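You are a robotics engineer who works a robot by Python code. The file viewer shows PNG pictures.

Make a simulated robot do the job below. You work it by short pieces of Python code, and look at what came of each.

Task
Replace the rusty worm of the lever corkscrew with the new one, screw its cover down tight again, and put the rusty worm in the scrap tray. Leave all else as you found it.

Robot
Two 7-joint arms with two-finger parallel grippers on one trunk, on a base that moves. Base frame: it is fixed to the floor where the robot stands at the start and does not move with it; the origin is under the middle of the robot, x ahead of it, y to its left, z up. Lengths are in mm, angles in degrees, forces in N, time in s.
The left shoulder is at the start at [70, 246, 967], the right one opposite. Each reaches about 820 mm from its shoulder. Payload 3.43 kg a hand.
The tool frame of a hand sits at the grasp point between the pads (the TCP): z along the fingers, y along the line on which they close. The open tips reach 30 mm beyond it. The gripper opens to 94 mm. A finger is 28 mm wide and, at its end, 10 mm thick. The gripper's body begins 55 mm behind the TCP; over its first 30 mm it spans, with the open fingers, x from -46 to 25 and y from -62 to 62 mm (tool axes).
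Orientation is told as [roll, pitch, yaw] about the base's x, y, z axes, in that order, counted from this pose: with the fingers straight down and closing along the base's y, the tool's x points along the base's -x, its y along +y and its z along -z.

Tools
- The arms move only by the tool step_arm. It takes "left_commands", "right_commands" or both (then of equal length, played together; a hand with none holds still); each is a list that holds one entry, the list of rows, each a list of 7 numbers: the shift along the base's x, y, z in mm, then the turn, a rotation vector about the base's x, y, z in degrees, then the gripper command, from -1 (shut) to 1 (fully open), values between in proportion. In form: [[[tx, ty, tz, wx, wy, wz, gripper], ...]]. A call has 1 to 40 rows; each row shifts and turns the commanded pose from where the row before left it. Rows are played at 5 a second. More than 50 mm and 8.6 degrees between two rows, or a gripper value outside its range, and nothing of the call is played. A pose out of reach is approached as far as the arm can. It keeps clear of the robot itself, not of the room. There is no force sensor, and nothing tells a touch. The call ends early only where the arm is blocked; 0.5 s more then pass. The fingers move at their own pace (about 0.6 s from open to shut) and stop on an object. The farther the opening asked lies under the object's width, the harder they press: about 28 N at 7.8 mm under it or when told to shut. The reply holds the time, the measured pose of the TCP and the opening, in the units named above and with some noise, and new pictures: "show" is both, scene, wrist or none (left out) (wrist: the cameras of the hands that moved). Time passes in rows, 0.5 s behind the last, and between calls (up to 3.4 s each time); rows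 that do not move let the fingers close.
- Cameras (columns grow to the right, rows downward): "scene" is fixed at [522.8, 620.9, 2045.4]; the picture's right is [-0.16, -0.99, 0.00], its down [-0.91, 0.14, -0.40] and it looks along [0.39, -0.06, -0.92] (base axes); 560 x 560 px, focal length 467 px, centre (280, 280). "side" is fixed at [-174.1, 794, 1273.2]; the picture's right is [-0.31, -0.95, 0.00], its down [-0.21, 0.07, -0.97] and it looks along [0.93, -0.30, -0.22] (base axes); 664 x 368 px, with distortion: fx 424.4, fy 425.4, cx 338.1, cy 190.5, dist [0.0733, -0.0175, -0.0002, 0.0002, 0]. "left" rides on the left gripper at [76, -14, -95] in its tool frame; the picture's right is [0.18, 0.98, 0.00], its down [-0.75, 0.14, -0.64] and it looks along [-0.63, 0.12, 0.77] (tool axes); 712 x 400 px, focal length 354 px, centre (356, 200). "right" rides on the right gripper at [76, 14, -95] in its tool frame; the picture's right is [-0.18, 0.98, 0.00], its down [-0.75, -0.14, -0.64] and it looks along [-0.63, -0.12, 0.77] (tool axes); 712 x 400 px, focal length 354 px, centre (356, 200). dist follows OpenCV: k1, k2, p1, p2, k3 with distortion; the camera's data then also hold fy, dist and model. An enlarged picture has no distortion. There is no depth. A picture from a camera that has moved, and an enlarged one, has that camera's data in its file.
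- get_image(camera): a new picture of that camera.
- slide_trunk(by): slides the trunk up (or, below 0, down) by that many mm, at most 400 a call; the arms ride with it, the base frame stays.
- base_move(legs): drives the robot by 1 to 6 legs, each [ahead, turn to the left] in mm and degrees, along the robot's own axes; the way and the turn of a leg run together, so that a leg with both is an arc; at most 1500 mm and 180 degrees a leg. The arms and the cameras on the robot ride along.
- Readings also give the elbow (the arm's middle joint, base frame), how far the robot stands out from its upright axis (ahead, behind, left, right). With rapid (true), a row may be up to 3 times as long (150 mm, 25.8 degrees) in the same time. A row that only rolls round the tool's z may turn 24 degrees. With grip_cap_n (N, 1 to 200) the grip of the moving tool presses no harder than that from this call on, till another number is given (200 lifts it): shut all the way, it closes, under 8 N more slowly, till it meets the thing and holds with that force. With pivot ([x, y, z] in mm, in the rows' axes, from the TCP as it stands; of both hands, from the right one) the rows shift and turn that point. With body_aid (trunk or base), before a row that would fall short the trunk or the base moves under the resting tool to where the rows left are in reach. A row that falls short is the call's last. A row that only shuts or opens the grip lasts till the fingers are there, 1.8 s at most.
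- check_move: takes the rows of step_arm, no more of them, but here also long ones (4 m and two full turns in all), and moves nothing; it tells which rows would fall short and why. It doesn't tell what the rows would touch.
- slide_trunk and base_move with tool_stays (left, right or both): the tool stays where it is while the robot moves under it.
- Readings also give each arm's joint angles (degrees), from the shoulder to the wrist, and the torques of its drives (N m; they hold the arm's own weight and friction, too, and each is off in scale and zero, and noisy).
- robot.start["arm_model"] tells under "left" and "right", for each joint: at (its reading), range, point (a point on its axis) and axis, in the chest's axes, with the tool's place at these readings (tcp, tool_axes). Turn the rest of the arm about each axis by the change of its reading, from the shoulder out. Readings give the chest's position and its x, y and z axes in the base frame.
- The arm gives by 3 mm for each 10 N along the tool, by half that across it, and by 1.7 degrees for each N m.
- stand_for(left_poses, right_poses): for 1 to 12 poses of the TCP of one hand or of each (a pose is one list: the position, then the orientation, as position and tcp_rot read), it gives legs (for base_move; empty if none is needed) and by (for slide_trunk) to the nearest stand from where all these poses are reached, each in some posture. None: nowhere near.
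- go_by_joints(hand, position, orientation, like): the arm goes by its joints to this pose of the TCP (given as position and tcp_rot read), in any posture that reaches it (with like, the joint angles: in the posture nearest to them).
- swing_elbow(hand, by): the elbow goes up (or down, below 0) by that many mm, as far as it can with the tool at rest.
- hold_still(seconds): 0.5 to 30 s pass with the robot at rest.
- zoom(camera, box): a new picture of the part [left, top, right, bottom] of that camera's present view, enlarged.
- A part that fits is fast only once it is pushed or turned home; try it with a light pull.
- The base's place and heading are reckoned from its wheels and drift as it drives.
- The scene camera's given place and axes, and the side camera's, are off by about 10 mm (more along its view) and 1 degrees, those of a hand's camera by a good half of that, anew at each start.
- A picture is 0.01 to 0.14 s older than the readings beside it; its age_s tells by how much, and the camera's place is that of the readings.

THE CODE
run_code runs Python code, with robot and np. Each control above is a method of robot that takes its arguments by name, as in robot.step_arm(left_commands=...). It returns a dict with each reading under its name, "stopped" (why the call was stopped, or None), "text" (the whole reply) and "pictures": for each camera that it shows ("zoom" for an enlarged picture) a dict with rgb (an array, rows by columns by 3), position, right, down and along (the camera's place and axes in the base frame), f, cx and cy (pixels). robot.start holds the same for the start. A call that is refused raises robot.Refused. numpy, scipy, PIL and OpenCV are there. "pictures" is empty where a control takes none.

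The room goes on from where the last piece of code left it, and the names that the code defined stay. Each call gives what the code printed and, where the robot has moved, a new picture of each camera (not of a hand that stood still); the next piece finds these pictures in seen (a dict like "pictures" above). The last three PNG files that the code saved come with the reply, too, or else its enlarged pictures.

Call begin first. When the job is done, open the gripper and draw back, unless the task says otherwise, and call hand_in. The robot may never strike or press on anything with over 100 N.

Request:
begin()

```text
The code runs in /workdir/runs/start0.
time_s: 0.0
left_position: [512.0, 286.0, 1149.5]
left_tcp_rot: [0.0, 0.0, 0.0]
left_opening: 94.2
left_joint angles: [160.1, 3.6, -1.7, 55.6, 45.2, -131.7, 44.6]
left_joint torques: [12.23, -1.11, 0.35, -6.86, 0.07, 0.03, 0.1]
left_elbow: [195.6, 264.9, 1228.8]
right_position: [578.7, -105.2, 1113.9]
right_tcp_rot: [-0.1, 0.0, 0.0]
right_opening: 94.1
right_joint angles: [133.6, -9.0, 23.2, 19.9, 50.0, -149.9, 79.5]
right_joint torques: [19.21, 2.98, -0.39, -5.23, 0.16, 0.21, -0.03]
right_elbow: [292.7, -191.6, 1142.0]
trunk travel left (down, up): [-547.0, 293.0]
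robot x, y, heading: [-3.3, -0.2, -0.0]
stands out: [629.0, 272.0, 348.0, 309.0]
chest position: [0.5, -0.2, 967.1]
chest axes: [[1.0, 0.0, -0.0002], [0.0, 1.0, -0.0001], [0.0002, 0.0001, 1.0]]
at 0 s; pictures: scene, right, left, side
```

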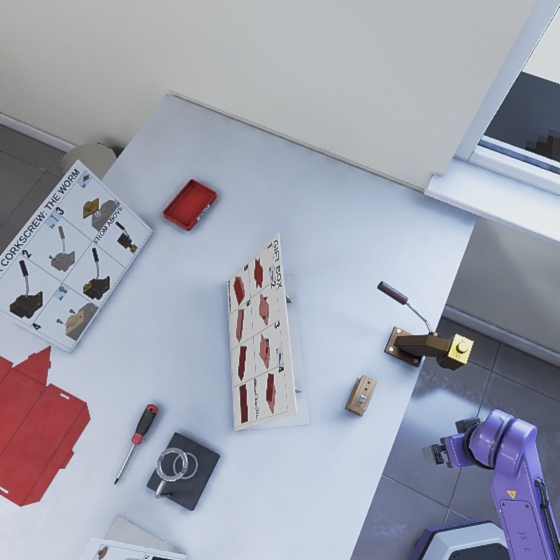

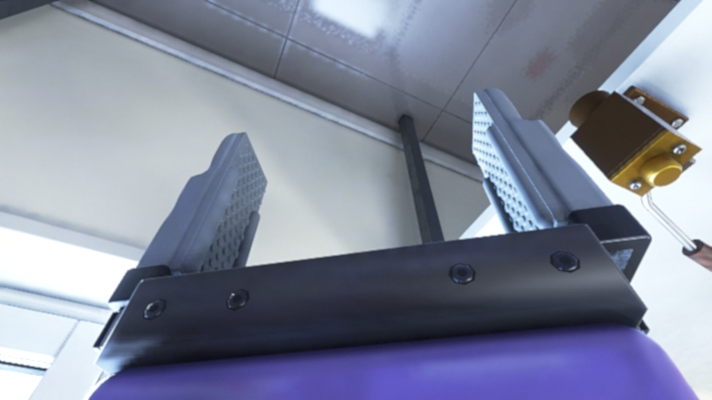

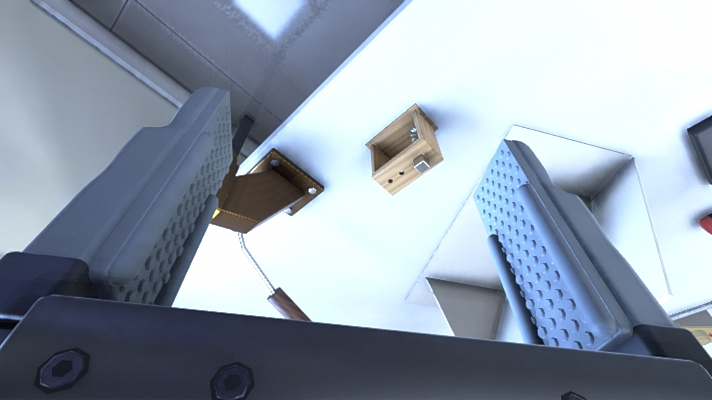

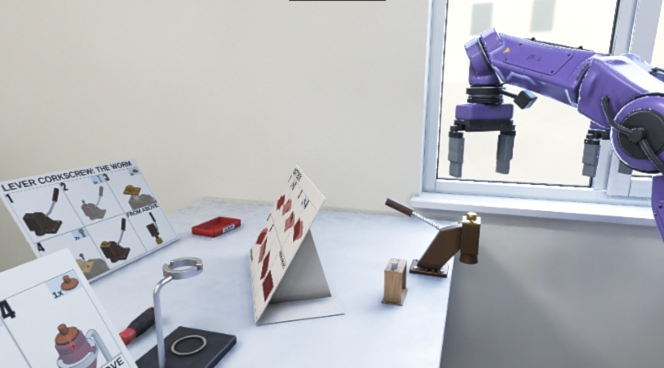

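```python
from PIL import Image
import json
print({k:v for k,v in robot.start.items() if k not in('pictures','text')})
def Z(cam,box,name):
    r=robot.zoom(camera=cam,box=box)
    p=r['pictures']['zoom']
    Image.fromarray(p['rgb']).save(name+'.png')
    return p
a=Z('scene',[0,150,160,360],'a')
b=Z('side',[0,150,190,290],'b')
c=Z('scene',[335,265,490,425],'c')
print(a['rgb'].shape)
```

```text
{'stopped': None, 'time_s': 0.0, 'left_position': [512.0, 286.0, 1149.5], 'left_tcp_rot': [0.0, 0.0, 0.0], 'left_opening': 94.2, 'left_joint angles': [160.1, 3.6, -1.7, 55.6, 45.2, -131.7, 44.6], 'left_joint torques': [12.23, -1.11, 0.35, -6.86, 0.07, 0.03, 0.1], 'left_elbow': [195.6, 264.9, 1228.8], 'right_position': [578.7, -105.2, 1113.9], 'right_tcp_rot': [-0.1, 0.0, 0.0], 'right_opening': 94.1, 'right_joint angles': [133.6, -9.0, 23.2, 19.9, 50.0, -149.9, 79.5], 'right_joint torques': [19.21, 2.98, -0.39, -5.23, 0.16, 0.21, -0.03], 'right_elbow': [292.7, -191.6, 1142.0], 'trunk travel left (down, up)': [-547.0, 293.0], 'robot x, y, heading': [-3.3, -0.2, -0.0], 'stands out': [629.0, 272.0, 348.0, 309.0], 'chest position': [0.5, -0.2, 967.1], 'chest axes': [[1.0, 0.0, -0.0002], [0.0, 1.0, -0.0001], [0.0002, 0.0001, 1.0]], 'arm_model': {'left': {'at': [160.08, 3.59, -1.68, 55.56, 45.2, -131.66, 44.57], 'range': [[-66.0, 170.0], [-23.0, 147.0], [-147.0, 147.0], [2.0, 144.0], [-164.0, 164.0], [-164.0, 164.0], [-172.0, 172.0]], 'point': [[69.8, 177.0, 0.1], [69.8, 246.2, 0.1], [99.4, 251.7, 81.6], [196.1, 265.2, 261.6], [292.2, 272.6, 316.9], [512.0, 286.2, 373.5], [512.1, 286.2, 318.5]], 'axis': [[0.0, -1.0, -0.0001], [-0.9402, 0.0, 0.3406], [-0.3399, -0.0626, -0.9384], [-0.0488, 0.9976, -0.0489], [-0.9668, -0.0595, -0.2486], [-0.6079, -0.6169, 0.4999], [-0.0003, -0.0001, 1.0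]], 'slides': [False, False, False, False, False, False, False], 'tcp': [512.1, 286.2, 183.5], 'tool_axes': [[-1.0, 0.0001, -0.0003], [0.0002, 1.0, 0.0001], [0.0003, 0.0001, -1.0]]}, 'right': {'at': [133.65, -8.98, 23.24, 19.89, 49.99, -149.95, 79.51], 'range': [[-66.0, 170.0], [-23.0, 147.0], [-147.0, 147.0], [2.0, 144.0], [-164.0, 164.0], [-164.0, 164.0], [-172.0, 172.0]], 'point': [[69.8, -177.1, 0.1], [69.8, -246.3, 0.1], [131.9, -232.8, 59.3], [294.2, -189.6, 176.5], [378.4, -169.0, 246.0], [576.9, -105.5, 337.1], [577.0, -105.5, 282.1]], 'axis': [[0.0, -1.0, -0.0001], [0.6904, 0.0, -0.7235], [0.7146, 0.156, 0.6819], [-0.3762, 0.9076, 0.1866], [0.8726, 0.2793, 0.4006], [0.8525, -0.1575, -0.4985], [0.002, 0.0, -1.0]], 'slides': [False, False, False, False, False, False, False], 'tcp': [577.3, -105.5, 147.1], 'tool_axes': [[-1.0, -0.0002, -0.002], [-0.0002, 1.0, 0.0], [0.002, 0.0, -1.0]]}}}
(560, 560, 3)
at 0 s; pictures: a.png, b.png, c.png
```

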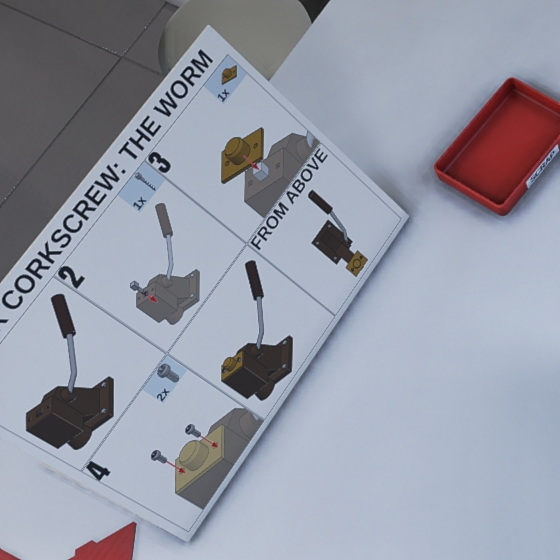

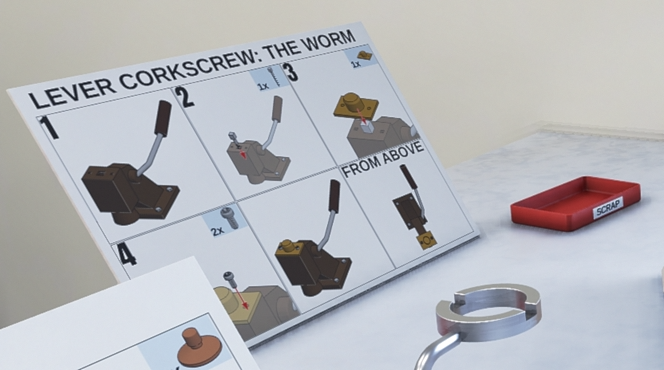

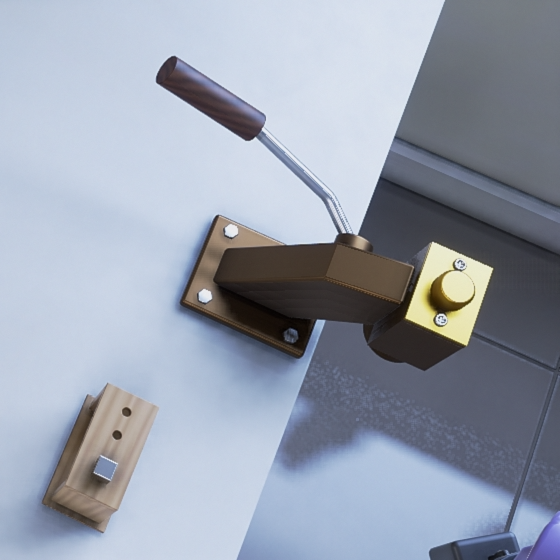

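```python
a=Z('scene',[10,170,110,270],'a')
b=Z('scene',[20,260,120,360],'b')
c=Z('scene',[95,390,235,530],'c')
```

```text
at 0 s; pictures: a.png, b.png, c.png
```

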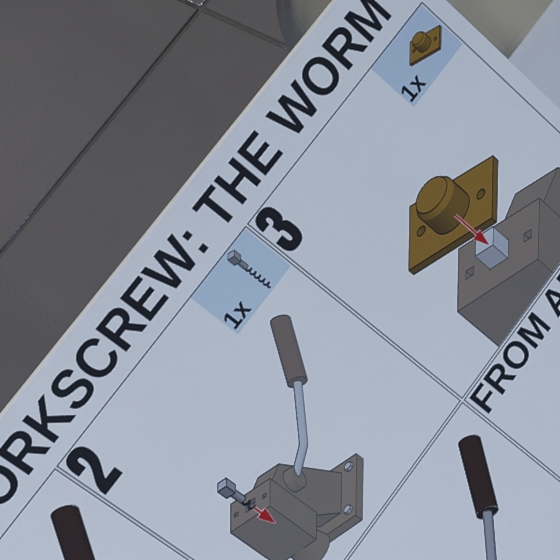

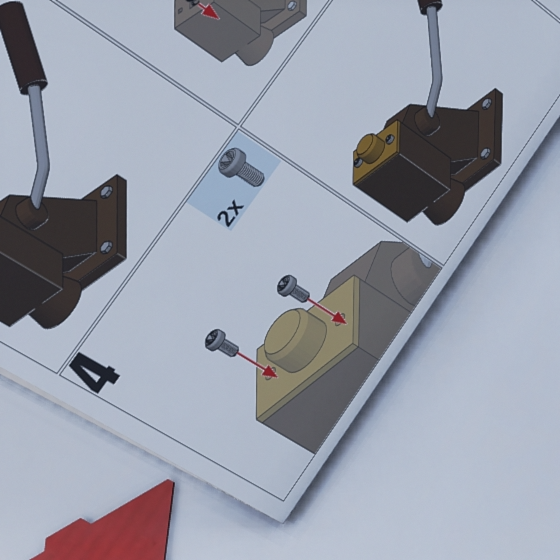

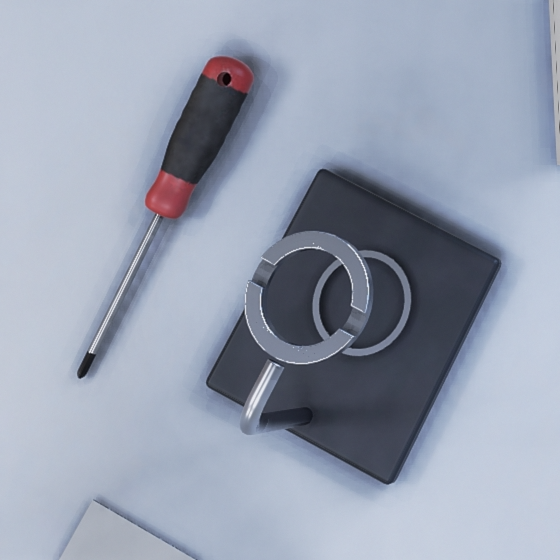

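```python
a=Z('scene',[430,320,490,380],'a')
b=Z('side',[370,185,510,315],'b')
c=Z('right',[540,60,712,260],'c')
```

```text
at 0 s; pictures: a.png, b.png, c.png
```

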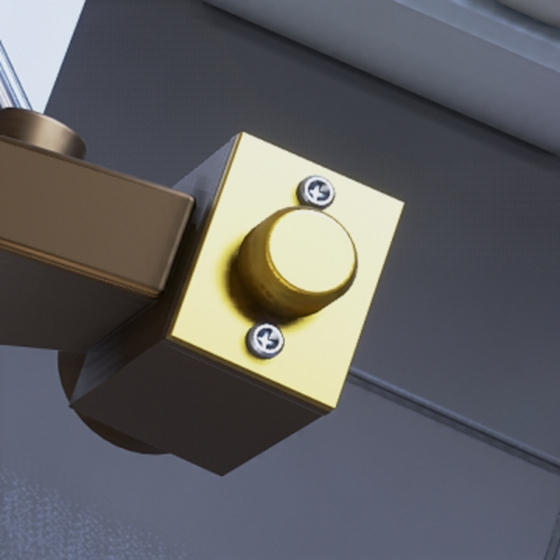

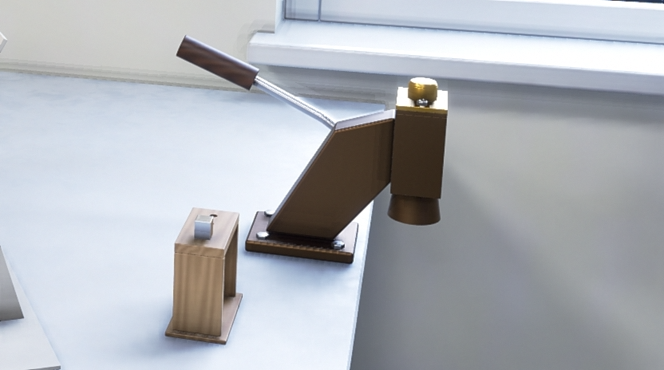

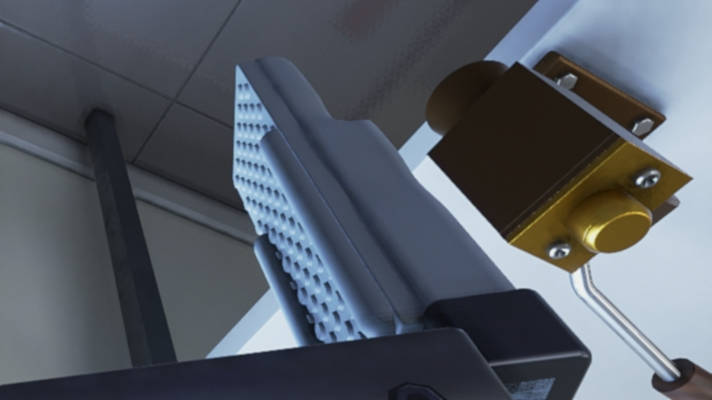

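```python
import cv2
from scipy.spatial.transform import Rotation as Rot
S=robot.start['pictures']
for k,p in S.items(): print(k,{kk:(v if kk!='rgb' else v.shape) for kk,v in p.items()})
def ray(p,uv):
    u,v=uv
    x=(u-p['cx'])/p['f']; y=(v-p['cy'])/p.get('fy',p['f'])
    if p.get('dist') is not None:
        K=np.array([[p['f'],0,p['cx']],[0,p.get('fy',p['f']),p['cy']],[0,0,1]])
        x,y=cv2.undistortPoints(np.array([[[u,v]]],float),K,np.array(p['dist'],float))[0,0]
    d=np.array(p['right'])*x+np.array(p['down'])*y+np.array(p['along'])
    return np.array(p['position'],float),d/np.linalg.norm(d)
def tri(*obs):
    A=np.zeros((3,3));b=np.zeros(3);rs=[]
    for p,uv in obs:
        o,d=ray(p,uv);M=np.eye(3)-np.outer(d,d);A+=M;b+=M@o;rs.append((o,M))
    X=np.linalg.solve(A,b)
    return X.round(1),[round(float(np.linalg.norm(M@(X-o))),1) for o,M in rs]
def onz(p,uv,z):
    o,d=ray(p,uv);return (o+d*(z-o[2])/d[2]).round(1)
def proj(p,X):
    d=np.array(X,float)-np.array(p['position']);z=d@np.array(p['along'])
    return np.array([p['cx']+p['f']*(d@np.array(p['right']))/z,p['cy']+p.get('fy',p['f'])*(d@np.array(p['down']))/z])
print({kk:(v if kk!='rgb' else v.shape) for kk,v in a.items()})
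print('knob',tri((a,(311,250)),(b,(423,82)),(c,(616,232))))
print('knob',tri((a,(311,250)),(b,(423,82))))
print('worm',tri((S['scene'],(364,398.5)),(b,(204,218)),(S['left'],(422,166))))
print('standcorner',tri((S['scene'],(363,417.5)),(b,(226,339))))
print('tray',tri((S['scene'],(190,202)),(S['side'],(216,223))))
print('sd handle end',tri((S['scene'],(153,406)),(S['side'],(152,313))))
```

```text
scene {'position': array([ 522.8,  620.9, 2045.4]), 'right': array([-0.1555, -0.9878,  0.    ]), 'down': array([-0.9059,  0.1426, -0.3986]), 'along': array([ 0.3938, -0.062 , -0.9171]), 'f': 466.8, 'cx': 280.0, 'cy': 280.0, 'age_s': 0.109, 'rgb': (560, 560, 3)}
right {'position': array([ 500.2,  -89.8, 1208.3]), 'right': array([ 1.809e-01,  9.835e-01, -7.000e-04]), 'down': array([ 0.7523, -0.138 ,  0.6442]), 'along': array([ 0.6334, -0.1172, -0.7649]), 'f': 354.0, 'cx': 356.0, 'cy': 200.0, 'age_s': 0.107, 'rgb': (400, 712, 3)}
left {'position': array([ 436. ,  272.9, 1244.4]), 'right': array([-1.843e-01,  9.828e-01, -8.000e-04]), 'down': array([0.7534, 0.1418, 0.6421]), 'along': array([ 0.6312,  0.1177, -0.7666]), 'f': 354.0, 'cx': 356.0, 'cy': 200.0, 'age_s': 0.079, 'rgb': (400, 712, 3)}
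side {'position': array([-174.1,  794. , 1273.2]), 'right': array([-0.3112, -0.9504,  0.    ]), 'down': array([-0.2135,  0.0699, -0.9744]), 'along': array([ 0.9261, -0.3032, -0.2246]), 'f': 424.4, 'cx': 338.1, 'cy': 190.5, 'fy': 425.4, 'dist': array([ 0.0733, -0.0175, -0.0002,  0.0002,  0.    ]), 'model': 'radial', 'age_s': 0.101, 'rgb': (368, 664, 3)}
{'position': array([ 522.8,  620.9, 2045.4]), 'right': array([-0.1555, -0.9878,  0.    ]), 'down': array([-0.9059,  0.1426, -0.3986]), 'along': array([ 0.3938, -0.062 , -0.9171]), 'f': 4356.8, 'cx': -1400.0, 'cy': -373.3, 'age_s': 0.109, 'rgb': (560, 560, 3)}
knob (array([737.2, 139.2, 961.5]), [12.2, 8.8, 9.1])
knob (array([745. , 134.2, 960.3]), [8.9, 8.9])
worm (array([666.9, 389.5, 891.5]), [9.8, 8.1, 9.2])
standcorner (array([640.1, 378.1, 795.8]), [6.9, 6.9])
tray (array([1350.3,  762.9,  819.2]), [8.8, 8.8])
sd handle end (array([753.8, 913.7, 809.5]), [2.9, 2.9])
at 0 s; pictures: none, as the robot has not moved
```

```python
sc=S['scene']
for n,uv,z in [('edge1',(474,220),800),('edge2',(352,559),800),('far corner',(168,93),800),('left edge',(115,160),800),
 ('sd tip',(116,484),805),('sd ferrule',(135,444),812),('sd end',(153,405),812),('tray',(190,205),805),('tray c1',(194,180),820),('tray c2',(216,194),820),('tray c3',(187,230),820),('tray c4',(164,216),820),
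 ('card top1',(279,234),1000),('card top2',(296,413),1000),('card b1',(226,282),800),('card b2',(234,430),800),('card back',(309,425),800),('ring',(172,464),940),
 ('handle end',(381,286),1000),('sill',(428,194),930),('sill2',(559,250),930),('base c',(415,345),805),('ringbase',(176,432),810),('ringbase',(220,454),810),('ringbase',(193,511),810),('ringbase',(147,486),810)]:
    print(n,onz(sc,uv,z))
sd=S['side']
print('card top far',tri((sc,(279,234)),(sd,(297,164))))
print('card top near',tri((sc,(296,413)),(sd,(326,196))))
print('card bottom near',tri((sc,(234,430)),(sd,(255,324))))
print('handle end',tri((sc,(381,286)),(sd,(388,202))))
print('ring',tri((sc,(172,464)),(sd,(183,265))))
print('sill',tri((sc,(425,193)),(sd,(412,203))))
Image.fromarray(sc['rgb']).resize((1120,1120),Image.LANCZOS).save('a.png')
Image.fromarray(sd['rgb']).resize((1328,736),Image.LANCZOS).save('b.png')
```

```text
edge1 [1163.7  -85.1  800. ]
edge2 [337.8 481.7 800. ]
far corner [1828.4  814.7  800. ]
left edge [1564.9 1003.9  800. ]
sd tip [ 582.5 1015.7  805. ]
sd ferrule [667.3 965.  812. ]
sd end [755.9 916.  812. ]
tray [1350.6  774.4  805. ]
tray c1 [1431.1  752.7  820. ]
tray c2 [1368.2  689.4  820. ]
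tray c3 [1254.1  788.4  820. ]
tray c4 [1313.7  853.8  820. ]
card top1 [1098.5  532.8 1000. ]
card top2 [ 655.   564.9 1000. ]
card b1 [1075.7  692.6  800. ]
card b2 [663.4 717.6 800. ]
card back [645.7 526.3 800. ]
ring [597.6 850.1 940. ]
handle end [ 917.9  310.4 1000. ]
sill [1198.9   90.1  930. ]
sill2 [ 972.1 -206.8  930. ]
base c [806.8 202.8 805. ]
ringbase [680.3 862.2 810. ]
ringbase [611.  757.8 810. ]
ringbase [494.5 834.5 810. ]
ringbase [566.1 940.1 810. ]
card top far (array([1060.3,  529.2, 1065.2]), [9.4, 9.4])
card top near (array([ 644.5,  560.7, 1065.3]), [8.0, 8.0])
card bottom near (array([663. , 711.9, 794.3]), [6.2, 6.2])
handle end (array([929.7, 289.1, 959.7]), [9.9, 9.9])
ring (array([595.2, 838.8, 972. ]), [4.6, 4.6])
sill (array([1241.6,   49.2,  858.8]), [15.7, 15.7])
at 0 s; pictures: a.png, b.png
```

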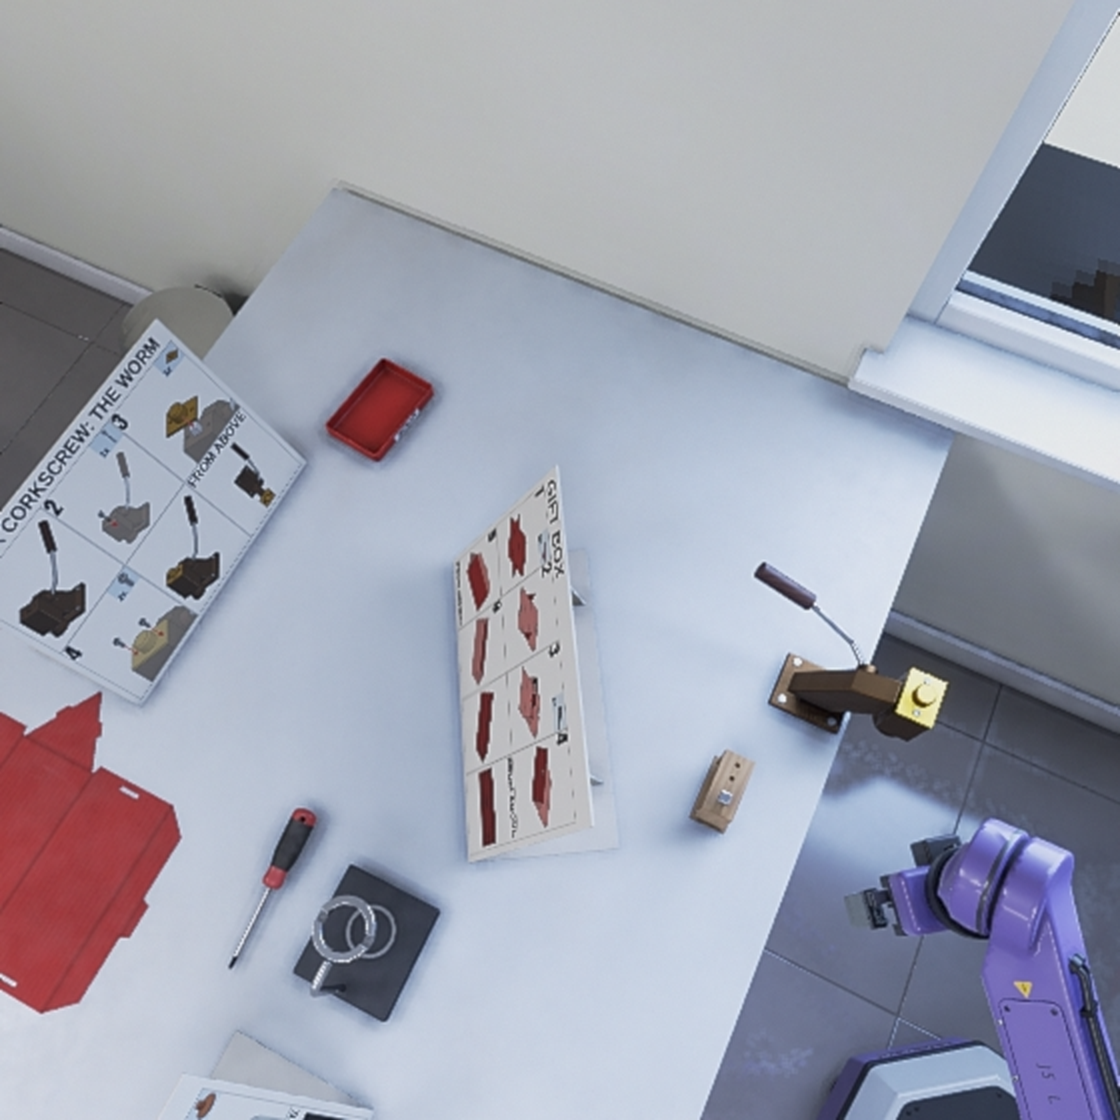

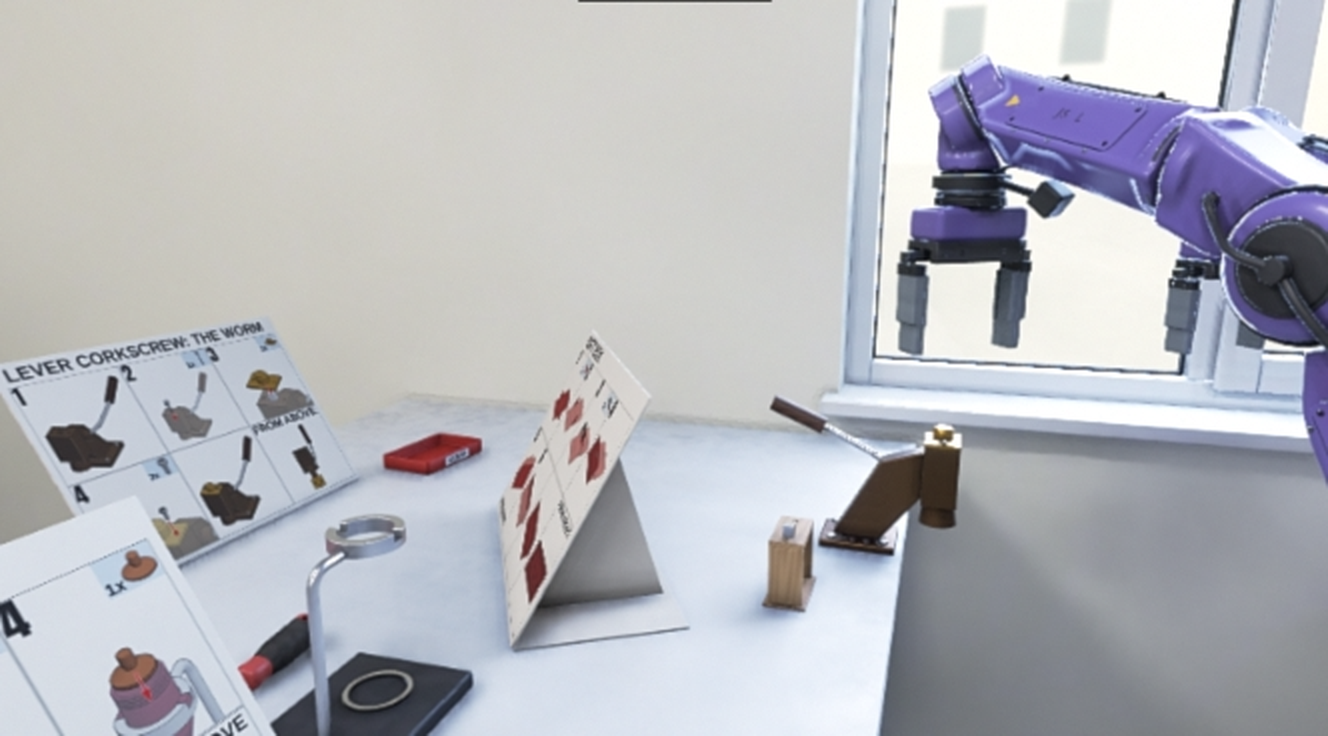

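```python
R0=np.diag([-1.,1,-1])
def Rof(rpy): return Rot.from_euler('xyz',rpy,degrees=True).as_matrix()@R0
def rpyof(R): return Rot.from_matrix(R@R0).as_euler('xyz',degrees=True)
def Rz(a): return Rot.from_euler('z',a,degrees=True).as_matrix()
def Rv(v): return Rot.from_rotvec(np.array(v,float),degrees=True).as_matrix()
ST={k:v for k,v in robot.start.items() if k!='pictures'}
GR={'left':1.0,'right':1.0}
def upd(r):
    for k,v in r.items():
        if k not in('pictures',): ST[k]=v
    if r.get('stopped'): print('STOPPED:',r['stopped'])
    return r
def pose(h): return np.array(ST[h+'_position'],float),Rof(ST[h+'_tcp_rot'])
def st(*hs):
    for h in hs or('left','right'):
        print(h,ST[h+'_position'],ST[h+'_tcp_rot'],'open',ST[h+'_opening'],'q',ST[h+'_joint angles'],'elb',ST[h+'_elbow'])
    print('base',ST['robot x, y, heading'],'chest',ST['chest position'],'out',ST['stands out'],'t',ST['time_s'])
U=np.array([np.cos(np.radians(-34.5)),np.sin(np.radians(-34.5)),0]);N=np.array([-U[1],U[0],0])
def un(p): return round(float(np.dot(p[:2],U[:2]))),round(float(np.dot(p[:2],N[:2])-588))
def xy(u,n,z=0): return U*u+N*(n+588)+np.array([0,0,z])
for nm,P in [('tray',[1350,770,880,0,0,0]),('tray tilt',[1350,770,880,0,-60,55]),('sd',[700,945,825,0,0,-30]),('cover',[740,137,1120,0,0,0])]:
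  for h in('left','right'):
    try:
        r=robot.stand_for(**{h+'_poses':[P]});print(nm,h,r['text'])
    except Exception as e: print(nm,e)
```

```text
tray left legs: None
by: None
tray right legs: None
by: None
tray tilt left legs: [[0.0, -5.2], [828.4, 0.0], [0.0, -9.8]]
by: 100.0
tray tilt right legs: [[0.0, 12.5], [691.5, 0.0], [0.0, 77.5]]
by: 200.0
sd left legs: [[0.0, 71.6], [474.3, 0.0], [0.0, -86.6]]
by: 100.0
sd right legs: [[0.0, 76.0], [618.5, 0.0], [0.0, -16.0]]
by: 100.0
cover left legs: [[225.0, 0.0]]
by: 200.0
cover right legs: [[0.0, 26.6], [335.4, 0.0], [0.0, -26.6]]
by: 100.0
at 0 s; pictures: scene, side
```

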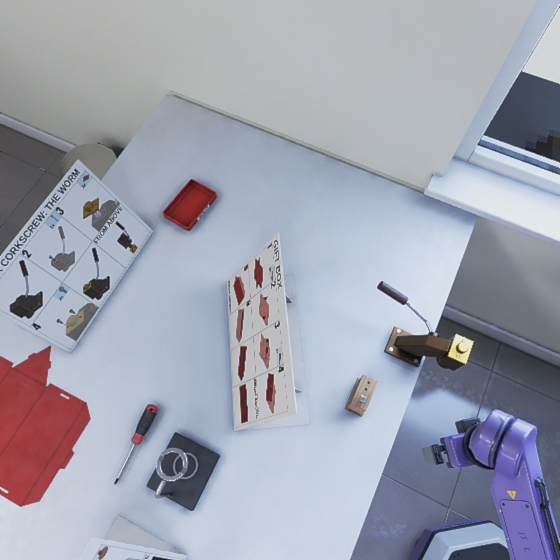

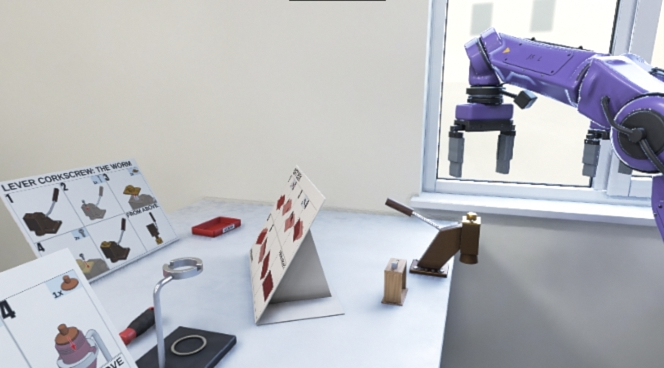

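```python
def rows_to(p0,Ra,p1,Rb,g,v=30.,w=7.,n=None):
    dp=np.array(p1,float)-p0; rv=Rot.from_matrix(Rb@Ra.T).as_rotvec(degrees=True)
    if n is None: n=max(1,int(np.ceil(np.linalg.norm(dp)/v)),int(np.ceil(np.linalg.norm(rv)/w)))
    return [list(map(float,list(dp/n)+list(rv/n)+[g])) for i in range(n)]
def play(h,rows,**kw):
    r=None
    for i in range(0,len(rows),40):
        r=upd(robot.step_arm(**{h+'_commands':[rows[i:i+40]]},**kw))
        if r.get('stopped'): break
    GR[h]=rows[-1][6]
    return r
def mv(h,p=None,R=None,g=None,v=30.,w=7.,**kw):
    p0,Ra=pose(h)
    if p is None:p=p0
    if R is None:R=Ra
    R=np.array(R,float)
    if R.shape==(3,):R=Rof(R)
    if g is None:g=GR[h]
    r=play(h,rows_to(p0,Ra,p,R,g,v,w),**kw)
    p1,Rb=pose(h)
    e=np.linalg.norm(p1-np.array(p));ea=np.linalg.norm(Rot.from_matrix(Rb@R.T).as_rotvec(degrees=True))
    if e>3 or ea>1.5: print('OFF',h,(p1-np.array(p)).round(1),round(ea,1),r['text'][:300])
    return r
def chk(h,*wps):
    p0,Ra=pose(h);rows=[]
    for p,R in wps:
        R=np.array(R,float)
        if R.shape==(3,):R=Rof(R)
        rows+=rows_to(p0,Ra,p,R,GR[h],n=max(1,int(np.ceil(np.linalg.norm(Rot.from_matrix(R@Ra.T).as_rotvec(degrees=True))/170))));p0,Ra=np.array(p,float),R
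    r=robot.check_move(**{h+'_commands':[rows]});return r['text']
def img(cam):
    r=robot.get_image(camera=cam);return r['pictures'][cam]
def save(p,name,flip=False,s=1):
    im=Image.fromarray(p['rgb'] if isinstance(p,dict) else p)
    if s!=1: im=im.resize((int(im.width*s),int(im.height*s)),Image.LANCZOS)
    if flip: im=im.rotate(180)
    im.save(name+'.png')
r=upd(robot.slide_trunk(by=250));st()
print(chk('left',([400,450,1450],[0,-30,60]),([250,600,1450],[0,-30,100]),([100,620,1450],[0,-30,150])))
```

```text
left [512.3, 286.9, 1398.7] [0.0, 0.0, 0.0] open 94.2 q [160.2, 3.6, -1.7, 56.0, 44.9, -131.2, 44.3] elb [197.8, 266.6, 1481.4]
right [578.8, -105.6, 1362.9] [-0.1, 0.0, 0.0] open 94.1 q [133.5, -9.0, 23.4, 19.8, 49.8, -149.9, 79.5] elb [294.0, -190.1, 1393.3]
base [-3.3, -0.2, -0.0] chest [-0.2, -0.5, 1217.4] out [630.0, 272.0, 349.0, 309.0] t 3.6
left hand would fall short: row 1, 2, 3 (row 1: joint 1, 6 at its end (1 is at the shoulder); short by 25.0 mm and 8.0 degrees; another posture of the arm reaches the last pose; with body_aid the robot looks for a place from which the rows are in reach)
at 4 s; pictures: scene, right, left, side
```

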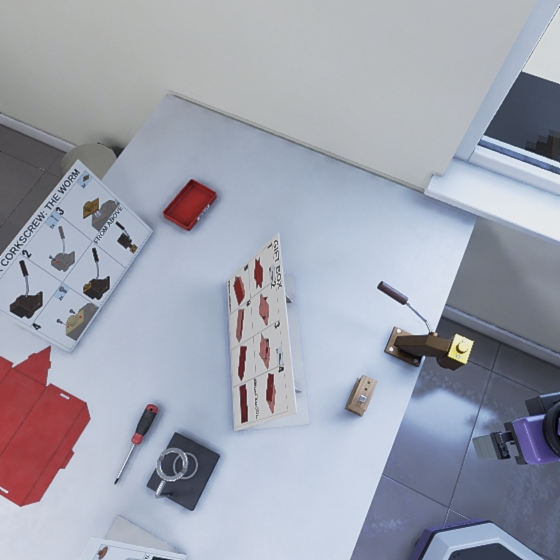

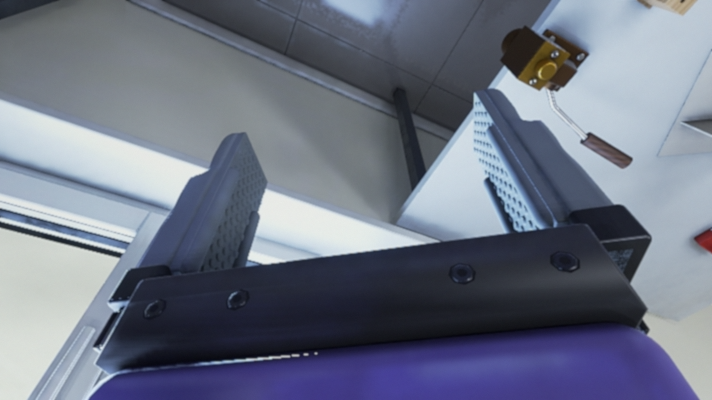

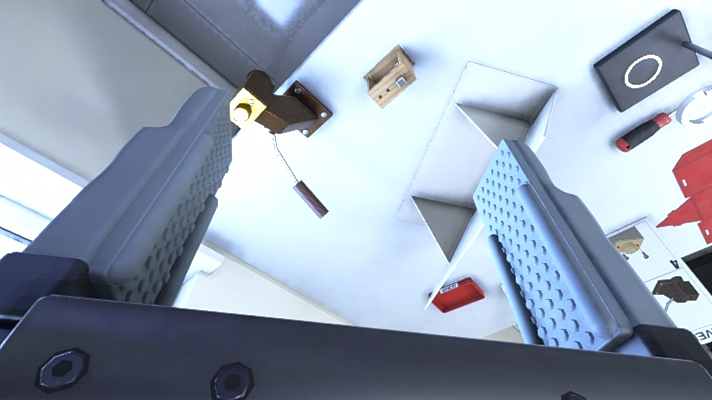

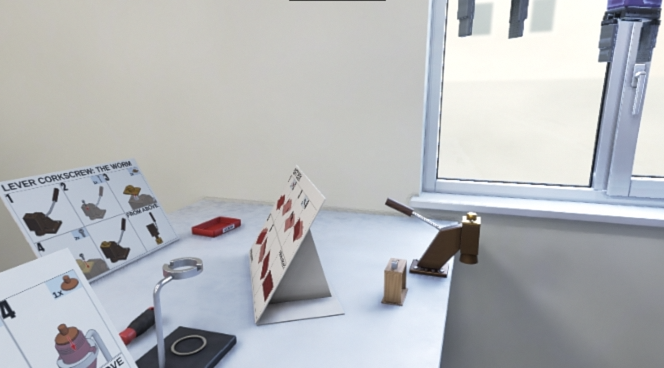

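```python
from scipy.optimize import least_squares
AM=robot.start['arm_model']
def fk_c(h,q,pts=False):
    m=AM[h];R=np.eye(3);t=np.zeros(3);P=[]
    for i in range(7):
        a=np.array(m['axis'][i]);a=a/np.linalg.norm(a);p=np.array(m['point'][i])
        P.append(R@p+t)
        Ri=Rot.from_rotvec(a*np.radians(q[i]-m['at'][i])).as_matrix()
        t=R@(p-Ri@p)+t;R=R@Ri
    p=R@np.array(m['tcp'])+t;Rt=R@np.array(m['tool_axes']).T
    return (p,Rt,np.array(P)) if pts else (p,Rt)
def chest(): return np.array(ST['chest position']),np.array(ST['chest axes']).T
def fk(h,q,ch=None):
    c,C=ch or chest();p,R,P=fk_c(h,q,True);return C@p+c,C@R,P@C.T+c
def ik(h,p,R,q0,ch=None,margin=4,wq=0.01):
    R=np.array(R,float)
    if R.shape==(3,):R=Rof(R)
    rg=np.array(AM[h]['range']);lo=rg[:,0]+margin;hi=rg[:,1]-margin
    q0=np.clip(q0,lo+.1,hi-.1)
    def f(q):
        a,B,_=fk(h,q,ch);return np.r_[a-p,4*Rot.from_matrix(B@R.T).as_rotvec(degrees=True),wq*(q-q0)]
    s=least_squares(f,q0,bounds=(lo,hi),max_nfev=80);return s.x,np.linalg.norm(s.fun[:6])
def iks(h,p,R,ch=None,n=12,seed=0):
    rg=np.array(AM[h]['range']);rs=np.random.RandomState(seed);out=[]
    for i in range(n):
        q0=rs.uniform(rg[:,0]*.8,rg[:,1]*.8) if i else np.array(ST[h+'_joint angles'])
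        q,e=ik(h,np.array(p,float),R,q0,ch)
        if e<1.5: out.append((q.round(0),fk(h,q,ch)[2][3].round(0)))
    return out
for h in('left','right'): print(fk(h,ST[h+'_joint angles'])[0],ST[h+'_position'])
print(chk('left',([450,500,1330],[0,-25,60]),([250,700,1330],[0,-25,100]),([0,700,1330],[0,-25,150])))
print(chk('left',([450,500,1330],[0,-10,60]),([250,700,1330],[0,-10,100]),([100,700,1330],[0,-10,130])))
```

```text
[ 511.86572465  285.80504187 1399.12260887] [512.3, 286.9, 1398.7]
[ 577.57156761 -105.60982488 1363.44081689] [578.8, -105.6, 1362.9]
every row is in reach
every row is in reach
at 4 s; pictures: scene, side
```

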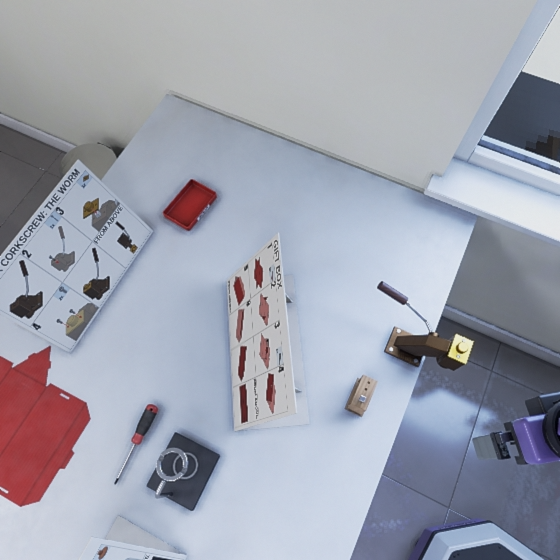

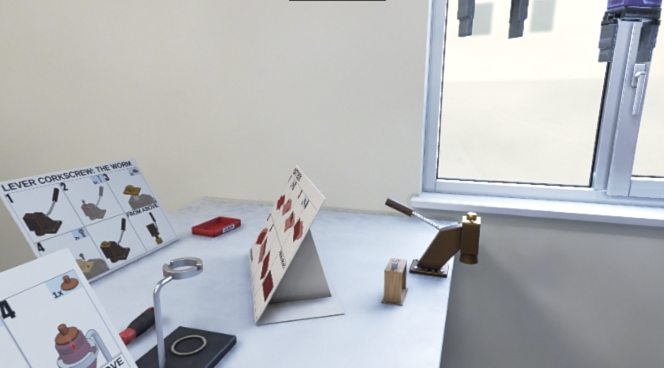

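```python
V=[]
for i,(p,R) in enumerate([([450,500,1330],[0,-25,45]),([330,600,1330],[0,-20,90]),([260,600,1330],[0,-20,135])]):
    mv('left',p,R,v=40,w=8);V.append(img('left'));save(V[-1],'abc'[i],flip=True,s=1.5)
st('left')
```

```text
OFF left [3.  0.2 0.4] 0.2 time_s: 9.4
left_position: [263.0, 600.2, 1330.4]
left_tcp_rot: [0.2, -20.0, 134.9]
left_opening: 94.2
left_joint angles: [151.0, -8.2, -79.4, 89.4, 43.1, -98.7, 89.5]
left_joint torques: [7.35, -5.6, -4.56, -5.76, -0.19, 0.0, 0.18]
left_elbow: [216.5, 234.6, 1474.8]
right_position: [578.6, -103.9, 
left [263.0, 600.2, 1330.4] [0.2, -20.0, 134.9] open 94.2 q [151.0, -8.2, -79.4, 89.4, 43.1, -98.7, 89.5] elb [216.5, 234.6, 1474.8]
base [-3.3, -0.2, -0.0] chest [-0.4, 0.9, 1217.0] out [629.0, 272.0, 657.0, 309.0] t 9.4
at 9 s; pictures: scene, left, side, a.png, b.png, c.png
```

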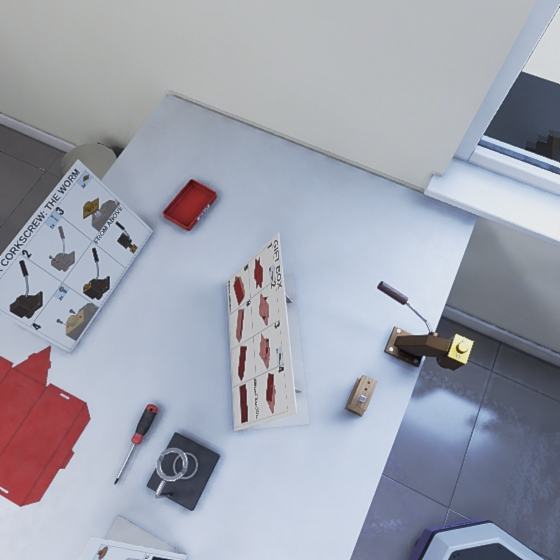

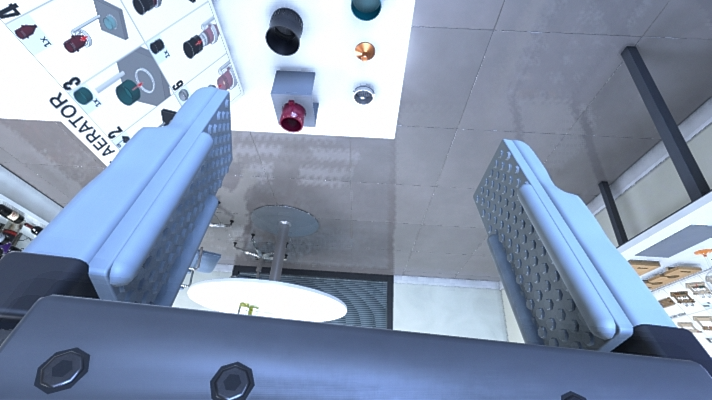

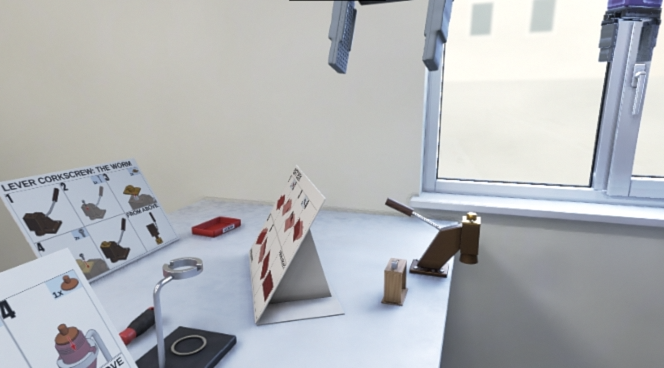

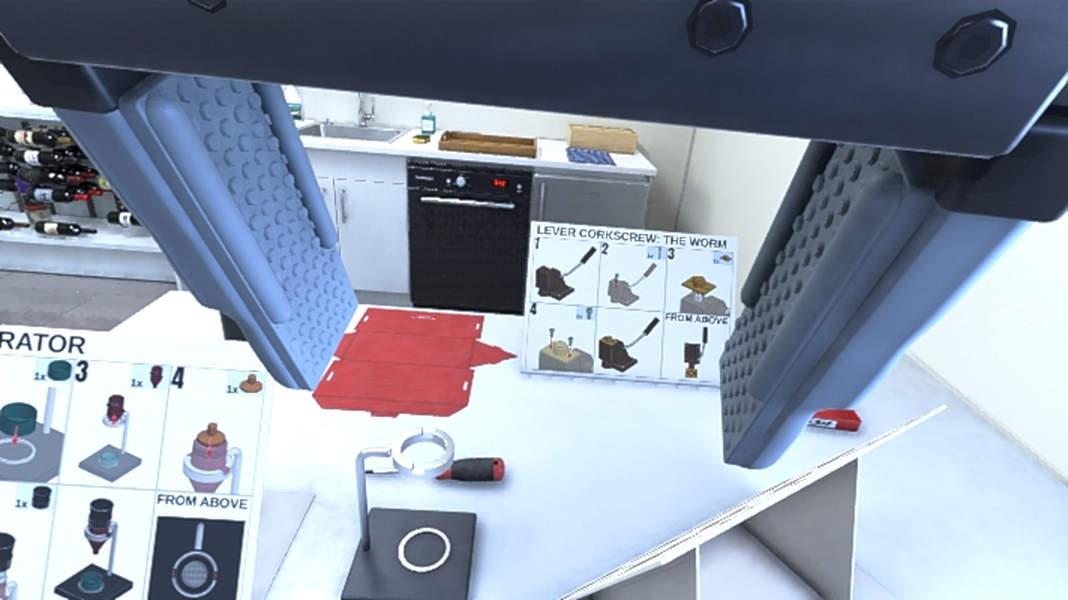

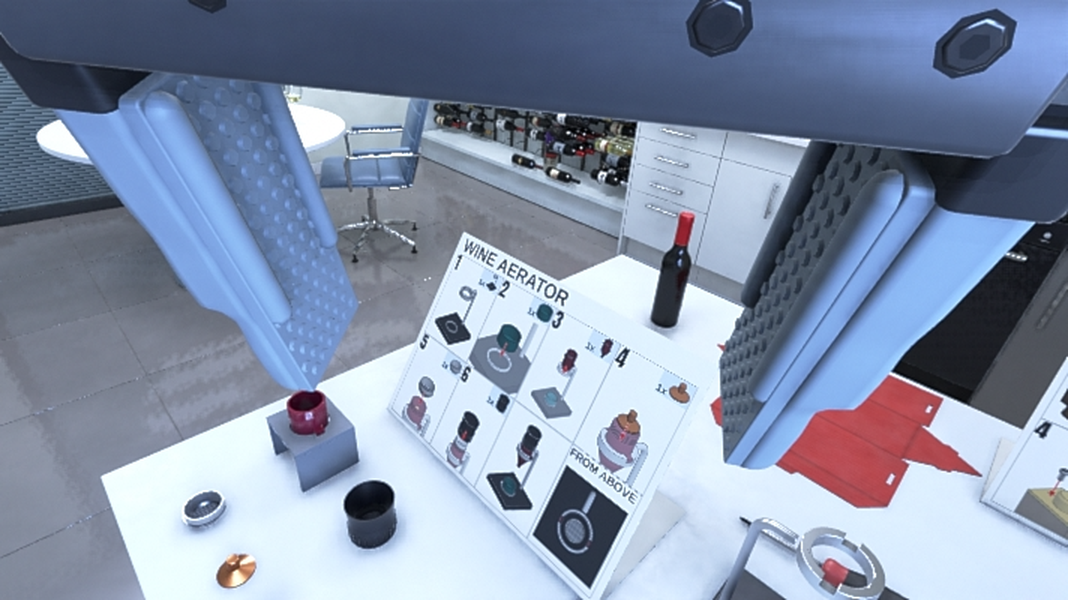

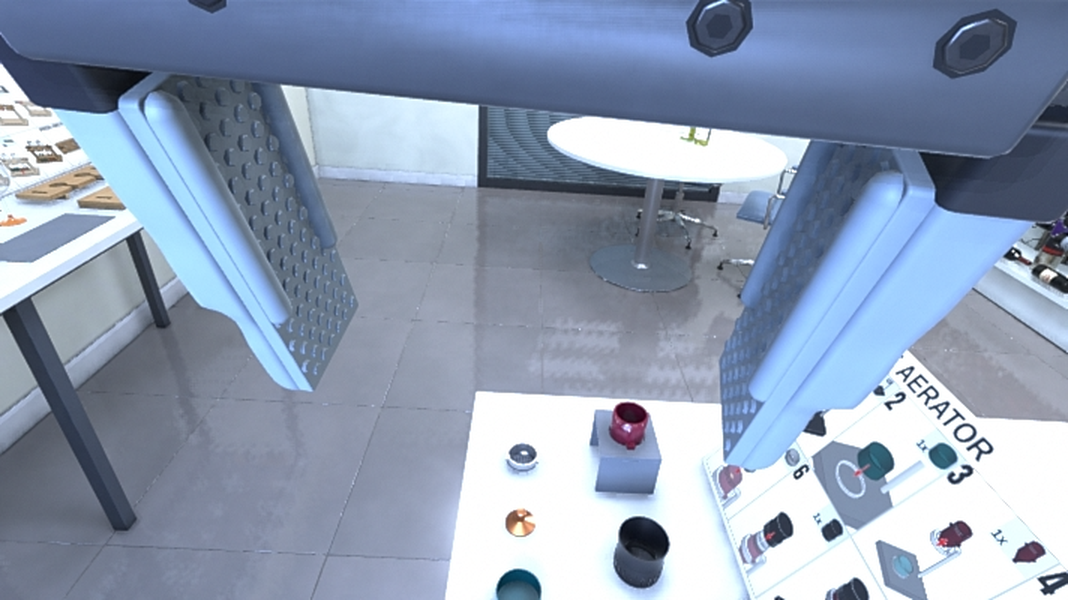

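```python
def uf(uv,s=1.5): return (712-uv[0]/s,400-uv[1]/s)
for n,i,uv,z in [('tbl near-left',2,(476,392),797),('tbl near-left',1,(103,476),797),('tbl far-left',1,(622,255),797),('tbl far-left',0,(176,291),797),('far edge',0,(440,308),797),
  ('other tbl leg',2,(125,528),0),('other tbl leg2',2,(162,326),0),('round tbl',2,(640,268),0),('chair',1,(378,238),0),('cab',1,(620,252),0),('cab',1,(740,305),0),('dishw',0,(413,305),0),('dishw',0,(520,314),0),('rack',1,(425,160),0),('bottle',1,(663,322),797),
  ('aer card',1,(390,410),797),('aer card',1,(595,595),797),('cs card',0,(520,375),797),('cs card',0,(720,388),797)]:
    P=onz(V[i],uf(uv),z);print(n,P,un(P))
for n,P in [('cover',[740,137]),('stand',[667,389]),('tray',[1350,770]),('sd end',[756,916]),('sd tip',[582,1015]),('ring',[595,839]),('card',[1060,529]),('card',[644,560]),('card',[663,712]),('card',[1075,692]),('lever',[930,289]),('sill',[1199,90])]:
    print(n,un(np.array(P)))
print('aer top',tri((V[1],uf((465,234))),(V[2],uf((905,352)))))
print('aer top right',tri((V[1],uf((708,370))),(sd,(70,249))))
print('cs top right',tri((V[0],uf((738,237))),(sd,(135,159)),(sc,(78,160))))
print('bin',un(onz(sc,(88,170),500)),un(onz(sc,(88,170),350)))
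```

```text
tbl near-left [-261.5  886.9  797. ] (-718, -5)
tbl near-left [-270.4  888.2  797. ] (-726, -9)
tbl far-left [ 390.5 1811.3  797. ] (-704, 1126)
tbl far-left [ 387.9 1817.4  797. ] (-710, 1129)
far edge [ 902.1 1460.6  797. ] (-84, 1127)
other tbl leg [-1074.4   211.6     0. ] (-1005, -1022)
other tbl leg2 [-2179.1   385.4     0. ] (-2014, -1505)
round tbl [-1552.5  2743.      0. ] (-2833, 793)
chair [-1050.4  3339.      0. ] (-2757, 1569)
cab [ 440.6 3611.1    0. ] (-1682, 2638)
cab [1103.7 3128.5    0. ] (-862, 2615)
dishw [1483.7 2985.7    0. ] (-468, 2713)
dishw [1974.  2612.9    0. ] (147, 2683)
rack [-1369.9  5054.      0. ] (-3992, 2801)
bottle [ 488.1 1496.1  797. ] (-445, 921)
aer card [  41.5 1099.3  797. ] (-588, 341)
aer card [389.  866.4 797. ] (-170, 346)
cs card [ 911.2 1125.1  797. ] (114, 855)
cs card [1239.9  892.2  797. ] (516, 850)
cover (532, -56)
stand (329, 110)
tray (676, 811)
sd end (104, 595)
sd tip (-95, 578)
ring (15, 440)
card (574, 448)
card (214, 238)
card (143, 374)
card (494, 591)
lever (603, 177)
sill (937, 165)
aer top (array([ 340.8,  528.9, 1387.1]), [10.3, 10.3])
aer top right (array([ 466.4,  965.3, 1064.1]), [0.2, 0.2])
cs top right (array([1355.4, 1004.1, 1063. ]), [2.9, 15.0, 12.3])
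bin (787, 1414) (856, 1530)
at 9 s; pictures: none, as the robot has not moved
```

```python
print(chk('left',([450,500,1330],[0,-25,45]),([560,400,1100],[0,0,0]),([590,400,980],[0,0,0]),([600,300,1080],[0,-10,-20]),([650,180,1030],[0,-10,-25])))
mv('left',[450,500,1330],[0,-25,45],v=40,w=8)
mv('left',[560,400,1100],[0,0,0],v=40,w=8)
st('left')
```

```text
every row is in reach
left [560.8, 397.6, 1100.6] [0.0, 0.3, 0.4] open 94.2 q [138.7, 0.2, -25.2, 79.4, 38.9, -74.9, -6.6] elb [280.7, 257.6, 1418.0]
base [-3.3, -0.2, -0.0] chest [-0.3, 0.6, 1217.1] out [629.0, 272.0, 460.0, 309.0] t 14.3
at 14 s; pictures: scene, left, side
```

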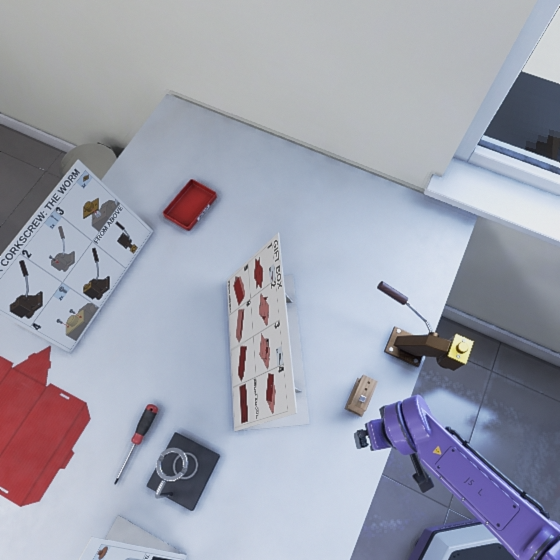

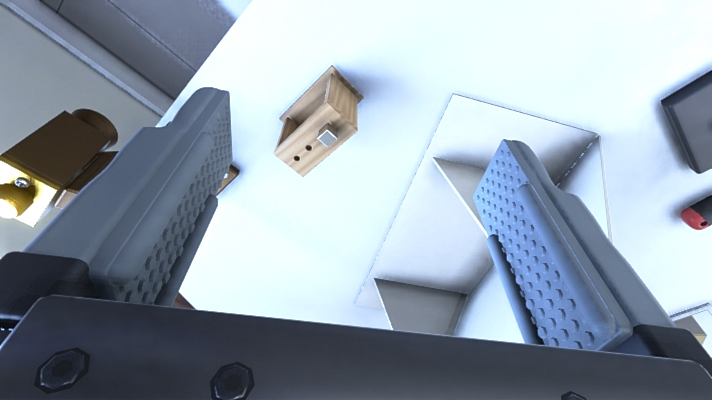

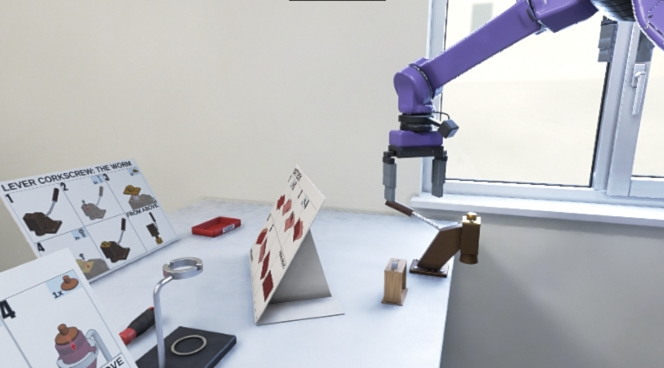

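```python
def zm(cam,box):
    return robot.zoom(camera=cam,box=[int(x) for x in box])['pictures']['zoom']
def zat(cam,X,half=50,p=None):
    p=p or img(cam);u,v=proj(p,X);H,W=p['rgb'].shape[:2]
    hw=half*W/H
    u=min(max(u,hw),W-hw);v=min(max(v,half),H-half)
    return zm(cam,[u-hw,v-half,u+hw,v+half])
mv('left',[625,345,975],[0,-15,30])
s1=zat('left',[672,385,860],90);save(s1,'a')
mv('left',[620,330,1080],[0,-10,0])
mv('left',[690,160,1020],[0,-15,-25])
s2=zat('left',[738,140,950],60);save(s2,'b')
st('left')
```

```text
OFF left [-0.8  0.4 -3. ] 0.4 time_s: 16.2
left_position: [624.2, 345.4, 972.0]
left_tcp_rot: [-0.1, -15.1, 29.7]
left_opening: 94.2
left_joint angles: [121.6, -11.2, -25.5, 79.3, 46.4, -42.7, 12.2]
left_joint torques: [17.99, 0.2, -3.46, -4.89, 0.04, 0.38, 0.06]
left_elbow: [324.2, 202.0, 1344.4]
right_position: [578.3, -104.3,
OFF left [-2.4 -2.2  1.5] 0.4 time_s: 19.9
left_position: [687.6, 157.8, 1021.5]
left_tcp_rot: [0.3, -14.9, -24.9]
left_opening: 94.2
left_joint angles: [118.9, -12.6, -8.4, 56.4, 38.6, -58.5, -13.5]
left_joint torques: [19.44, 2.3, -1.39, -6.02, 0.14, 0.36, 0.05]
left_elbow: [332.8, 185.8, 1329.5]
right_position: [578.4, -104.1
left [687.6, 157.8, 1021.5] [0.3, -14.9, -24.9] open 94.2 q [118.9, -12.6, -8.4, 56.4, 38.6, -58.5, -13.5] elb [332.8, 185.8, 1329.5]
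base [-3.3, -0.2, -0.0] chest [-0.5, 0.7, 1217.5] out [731.0, 272.0, 311.0, 309.0] t 19.9
at 20 s; pictures: scene, left, side, a.png, b.png
```

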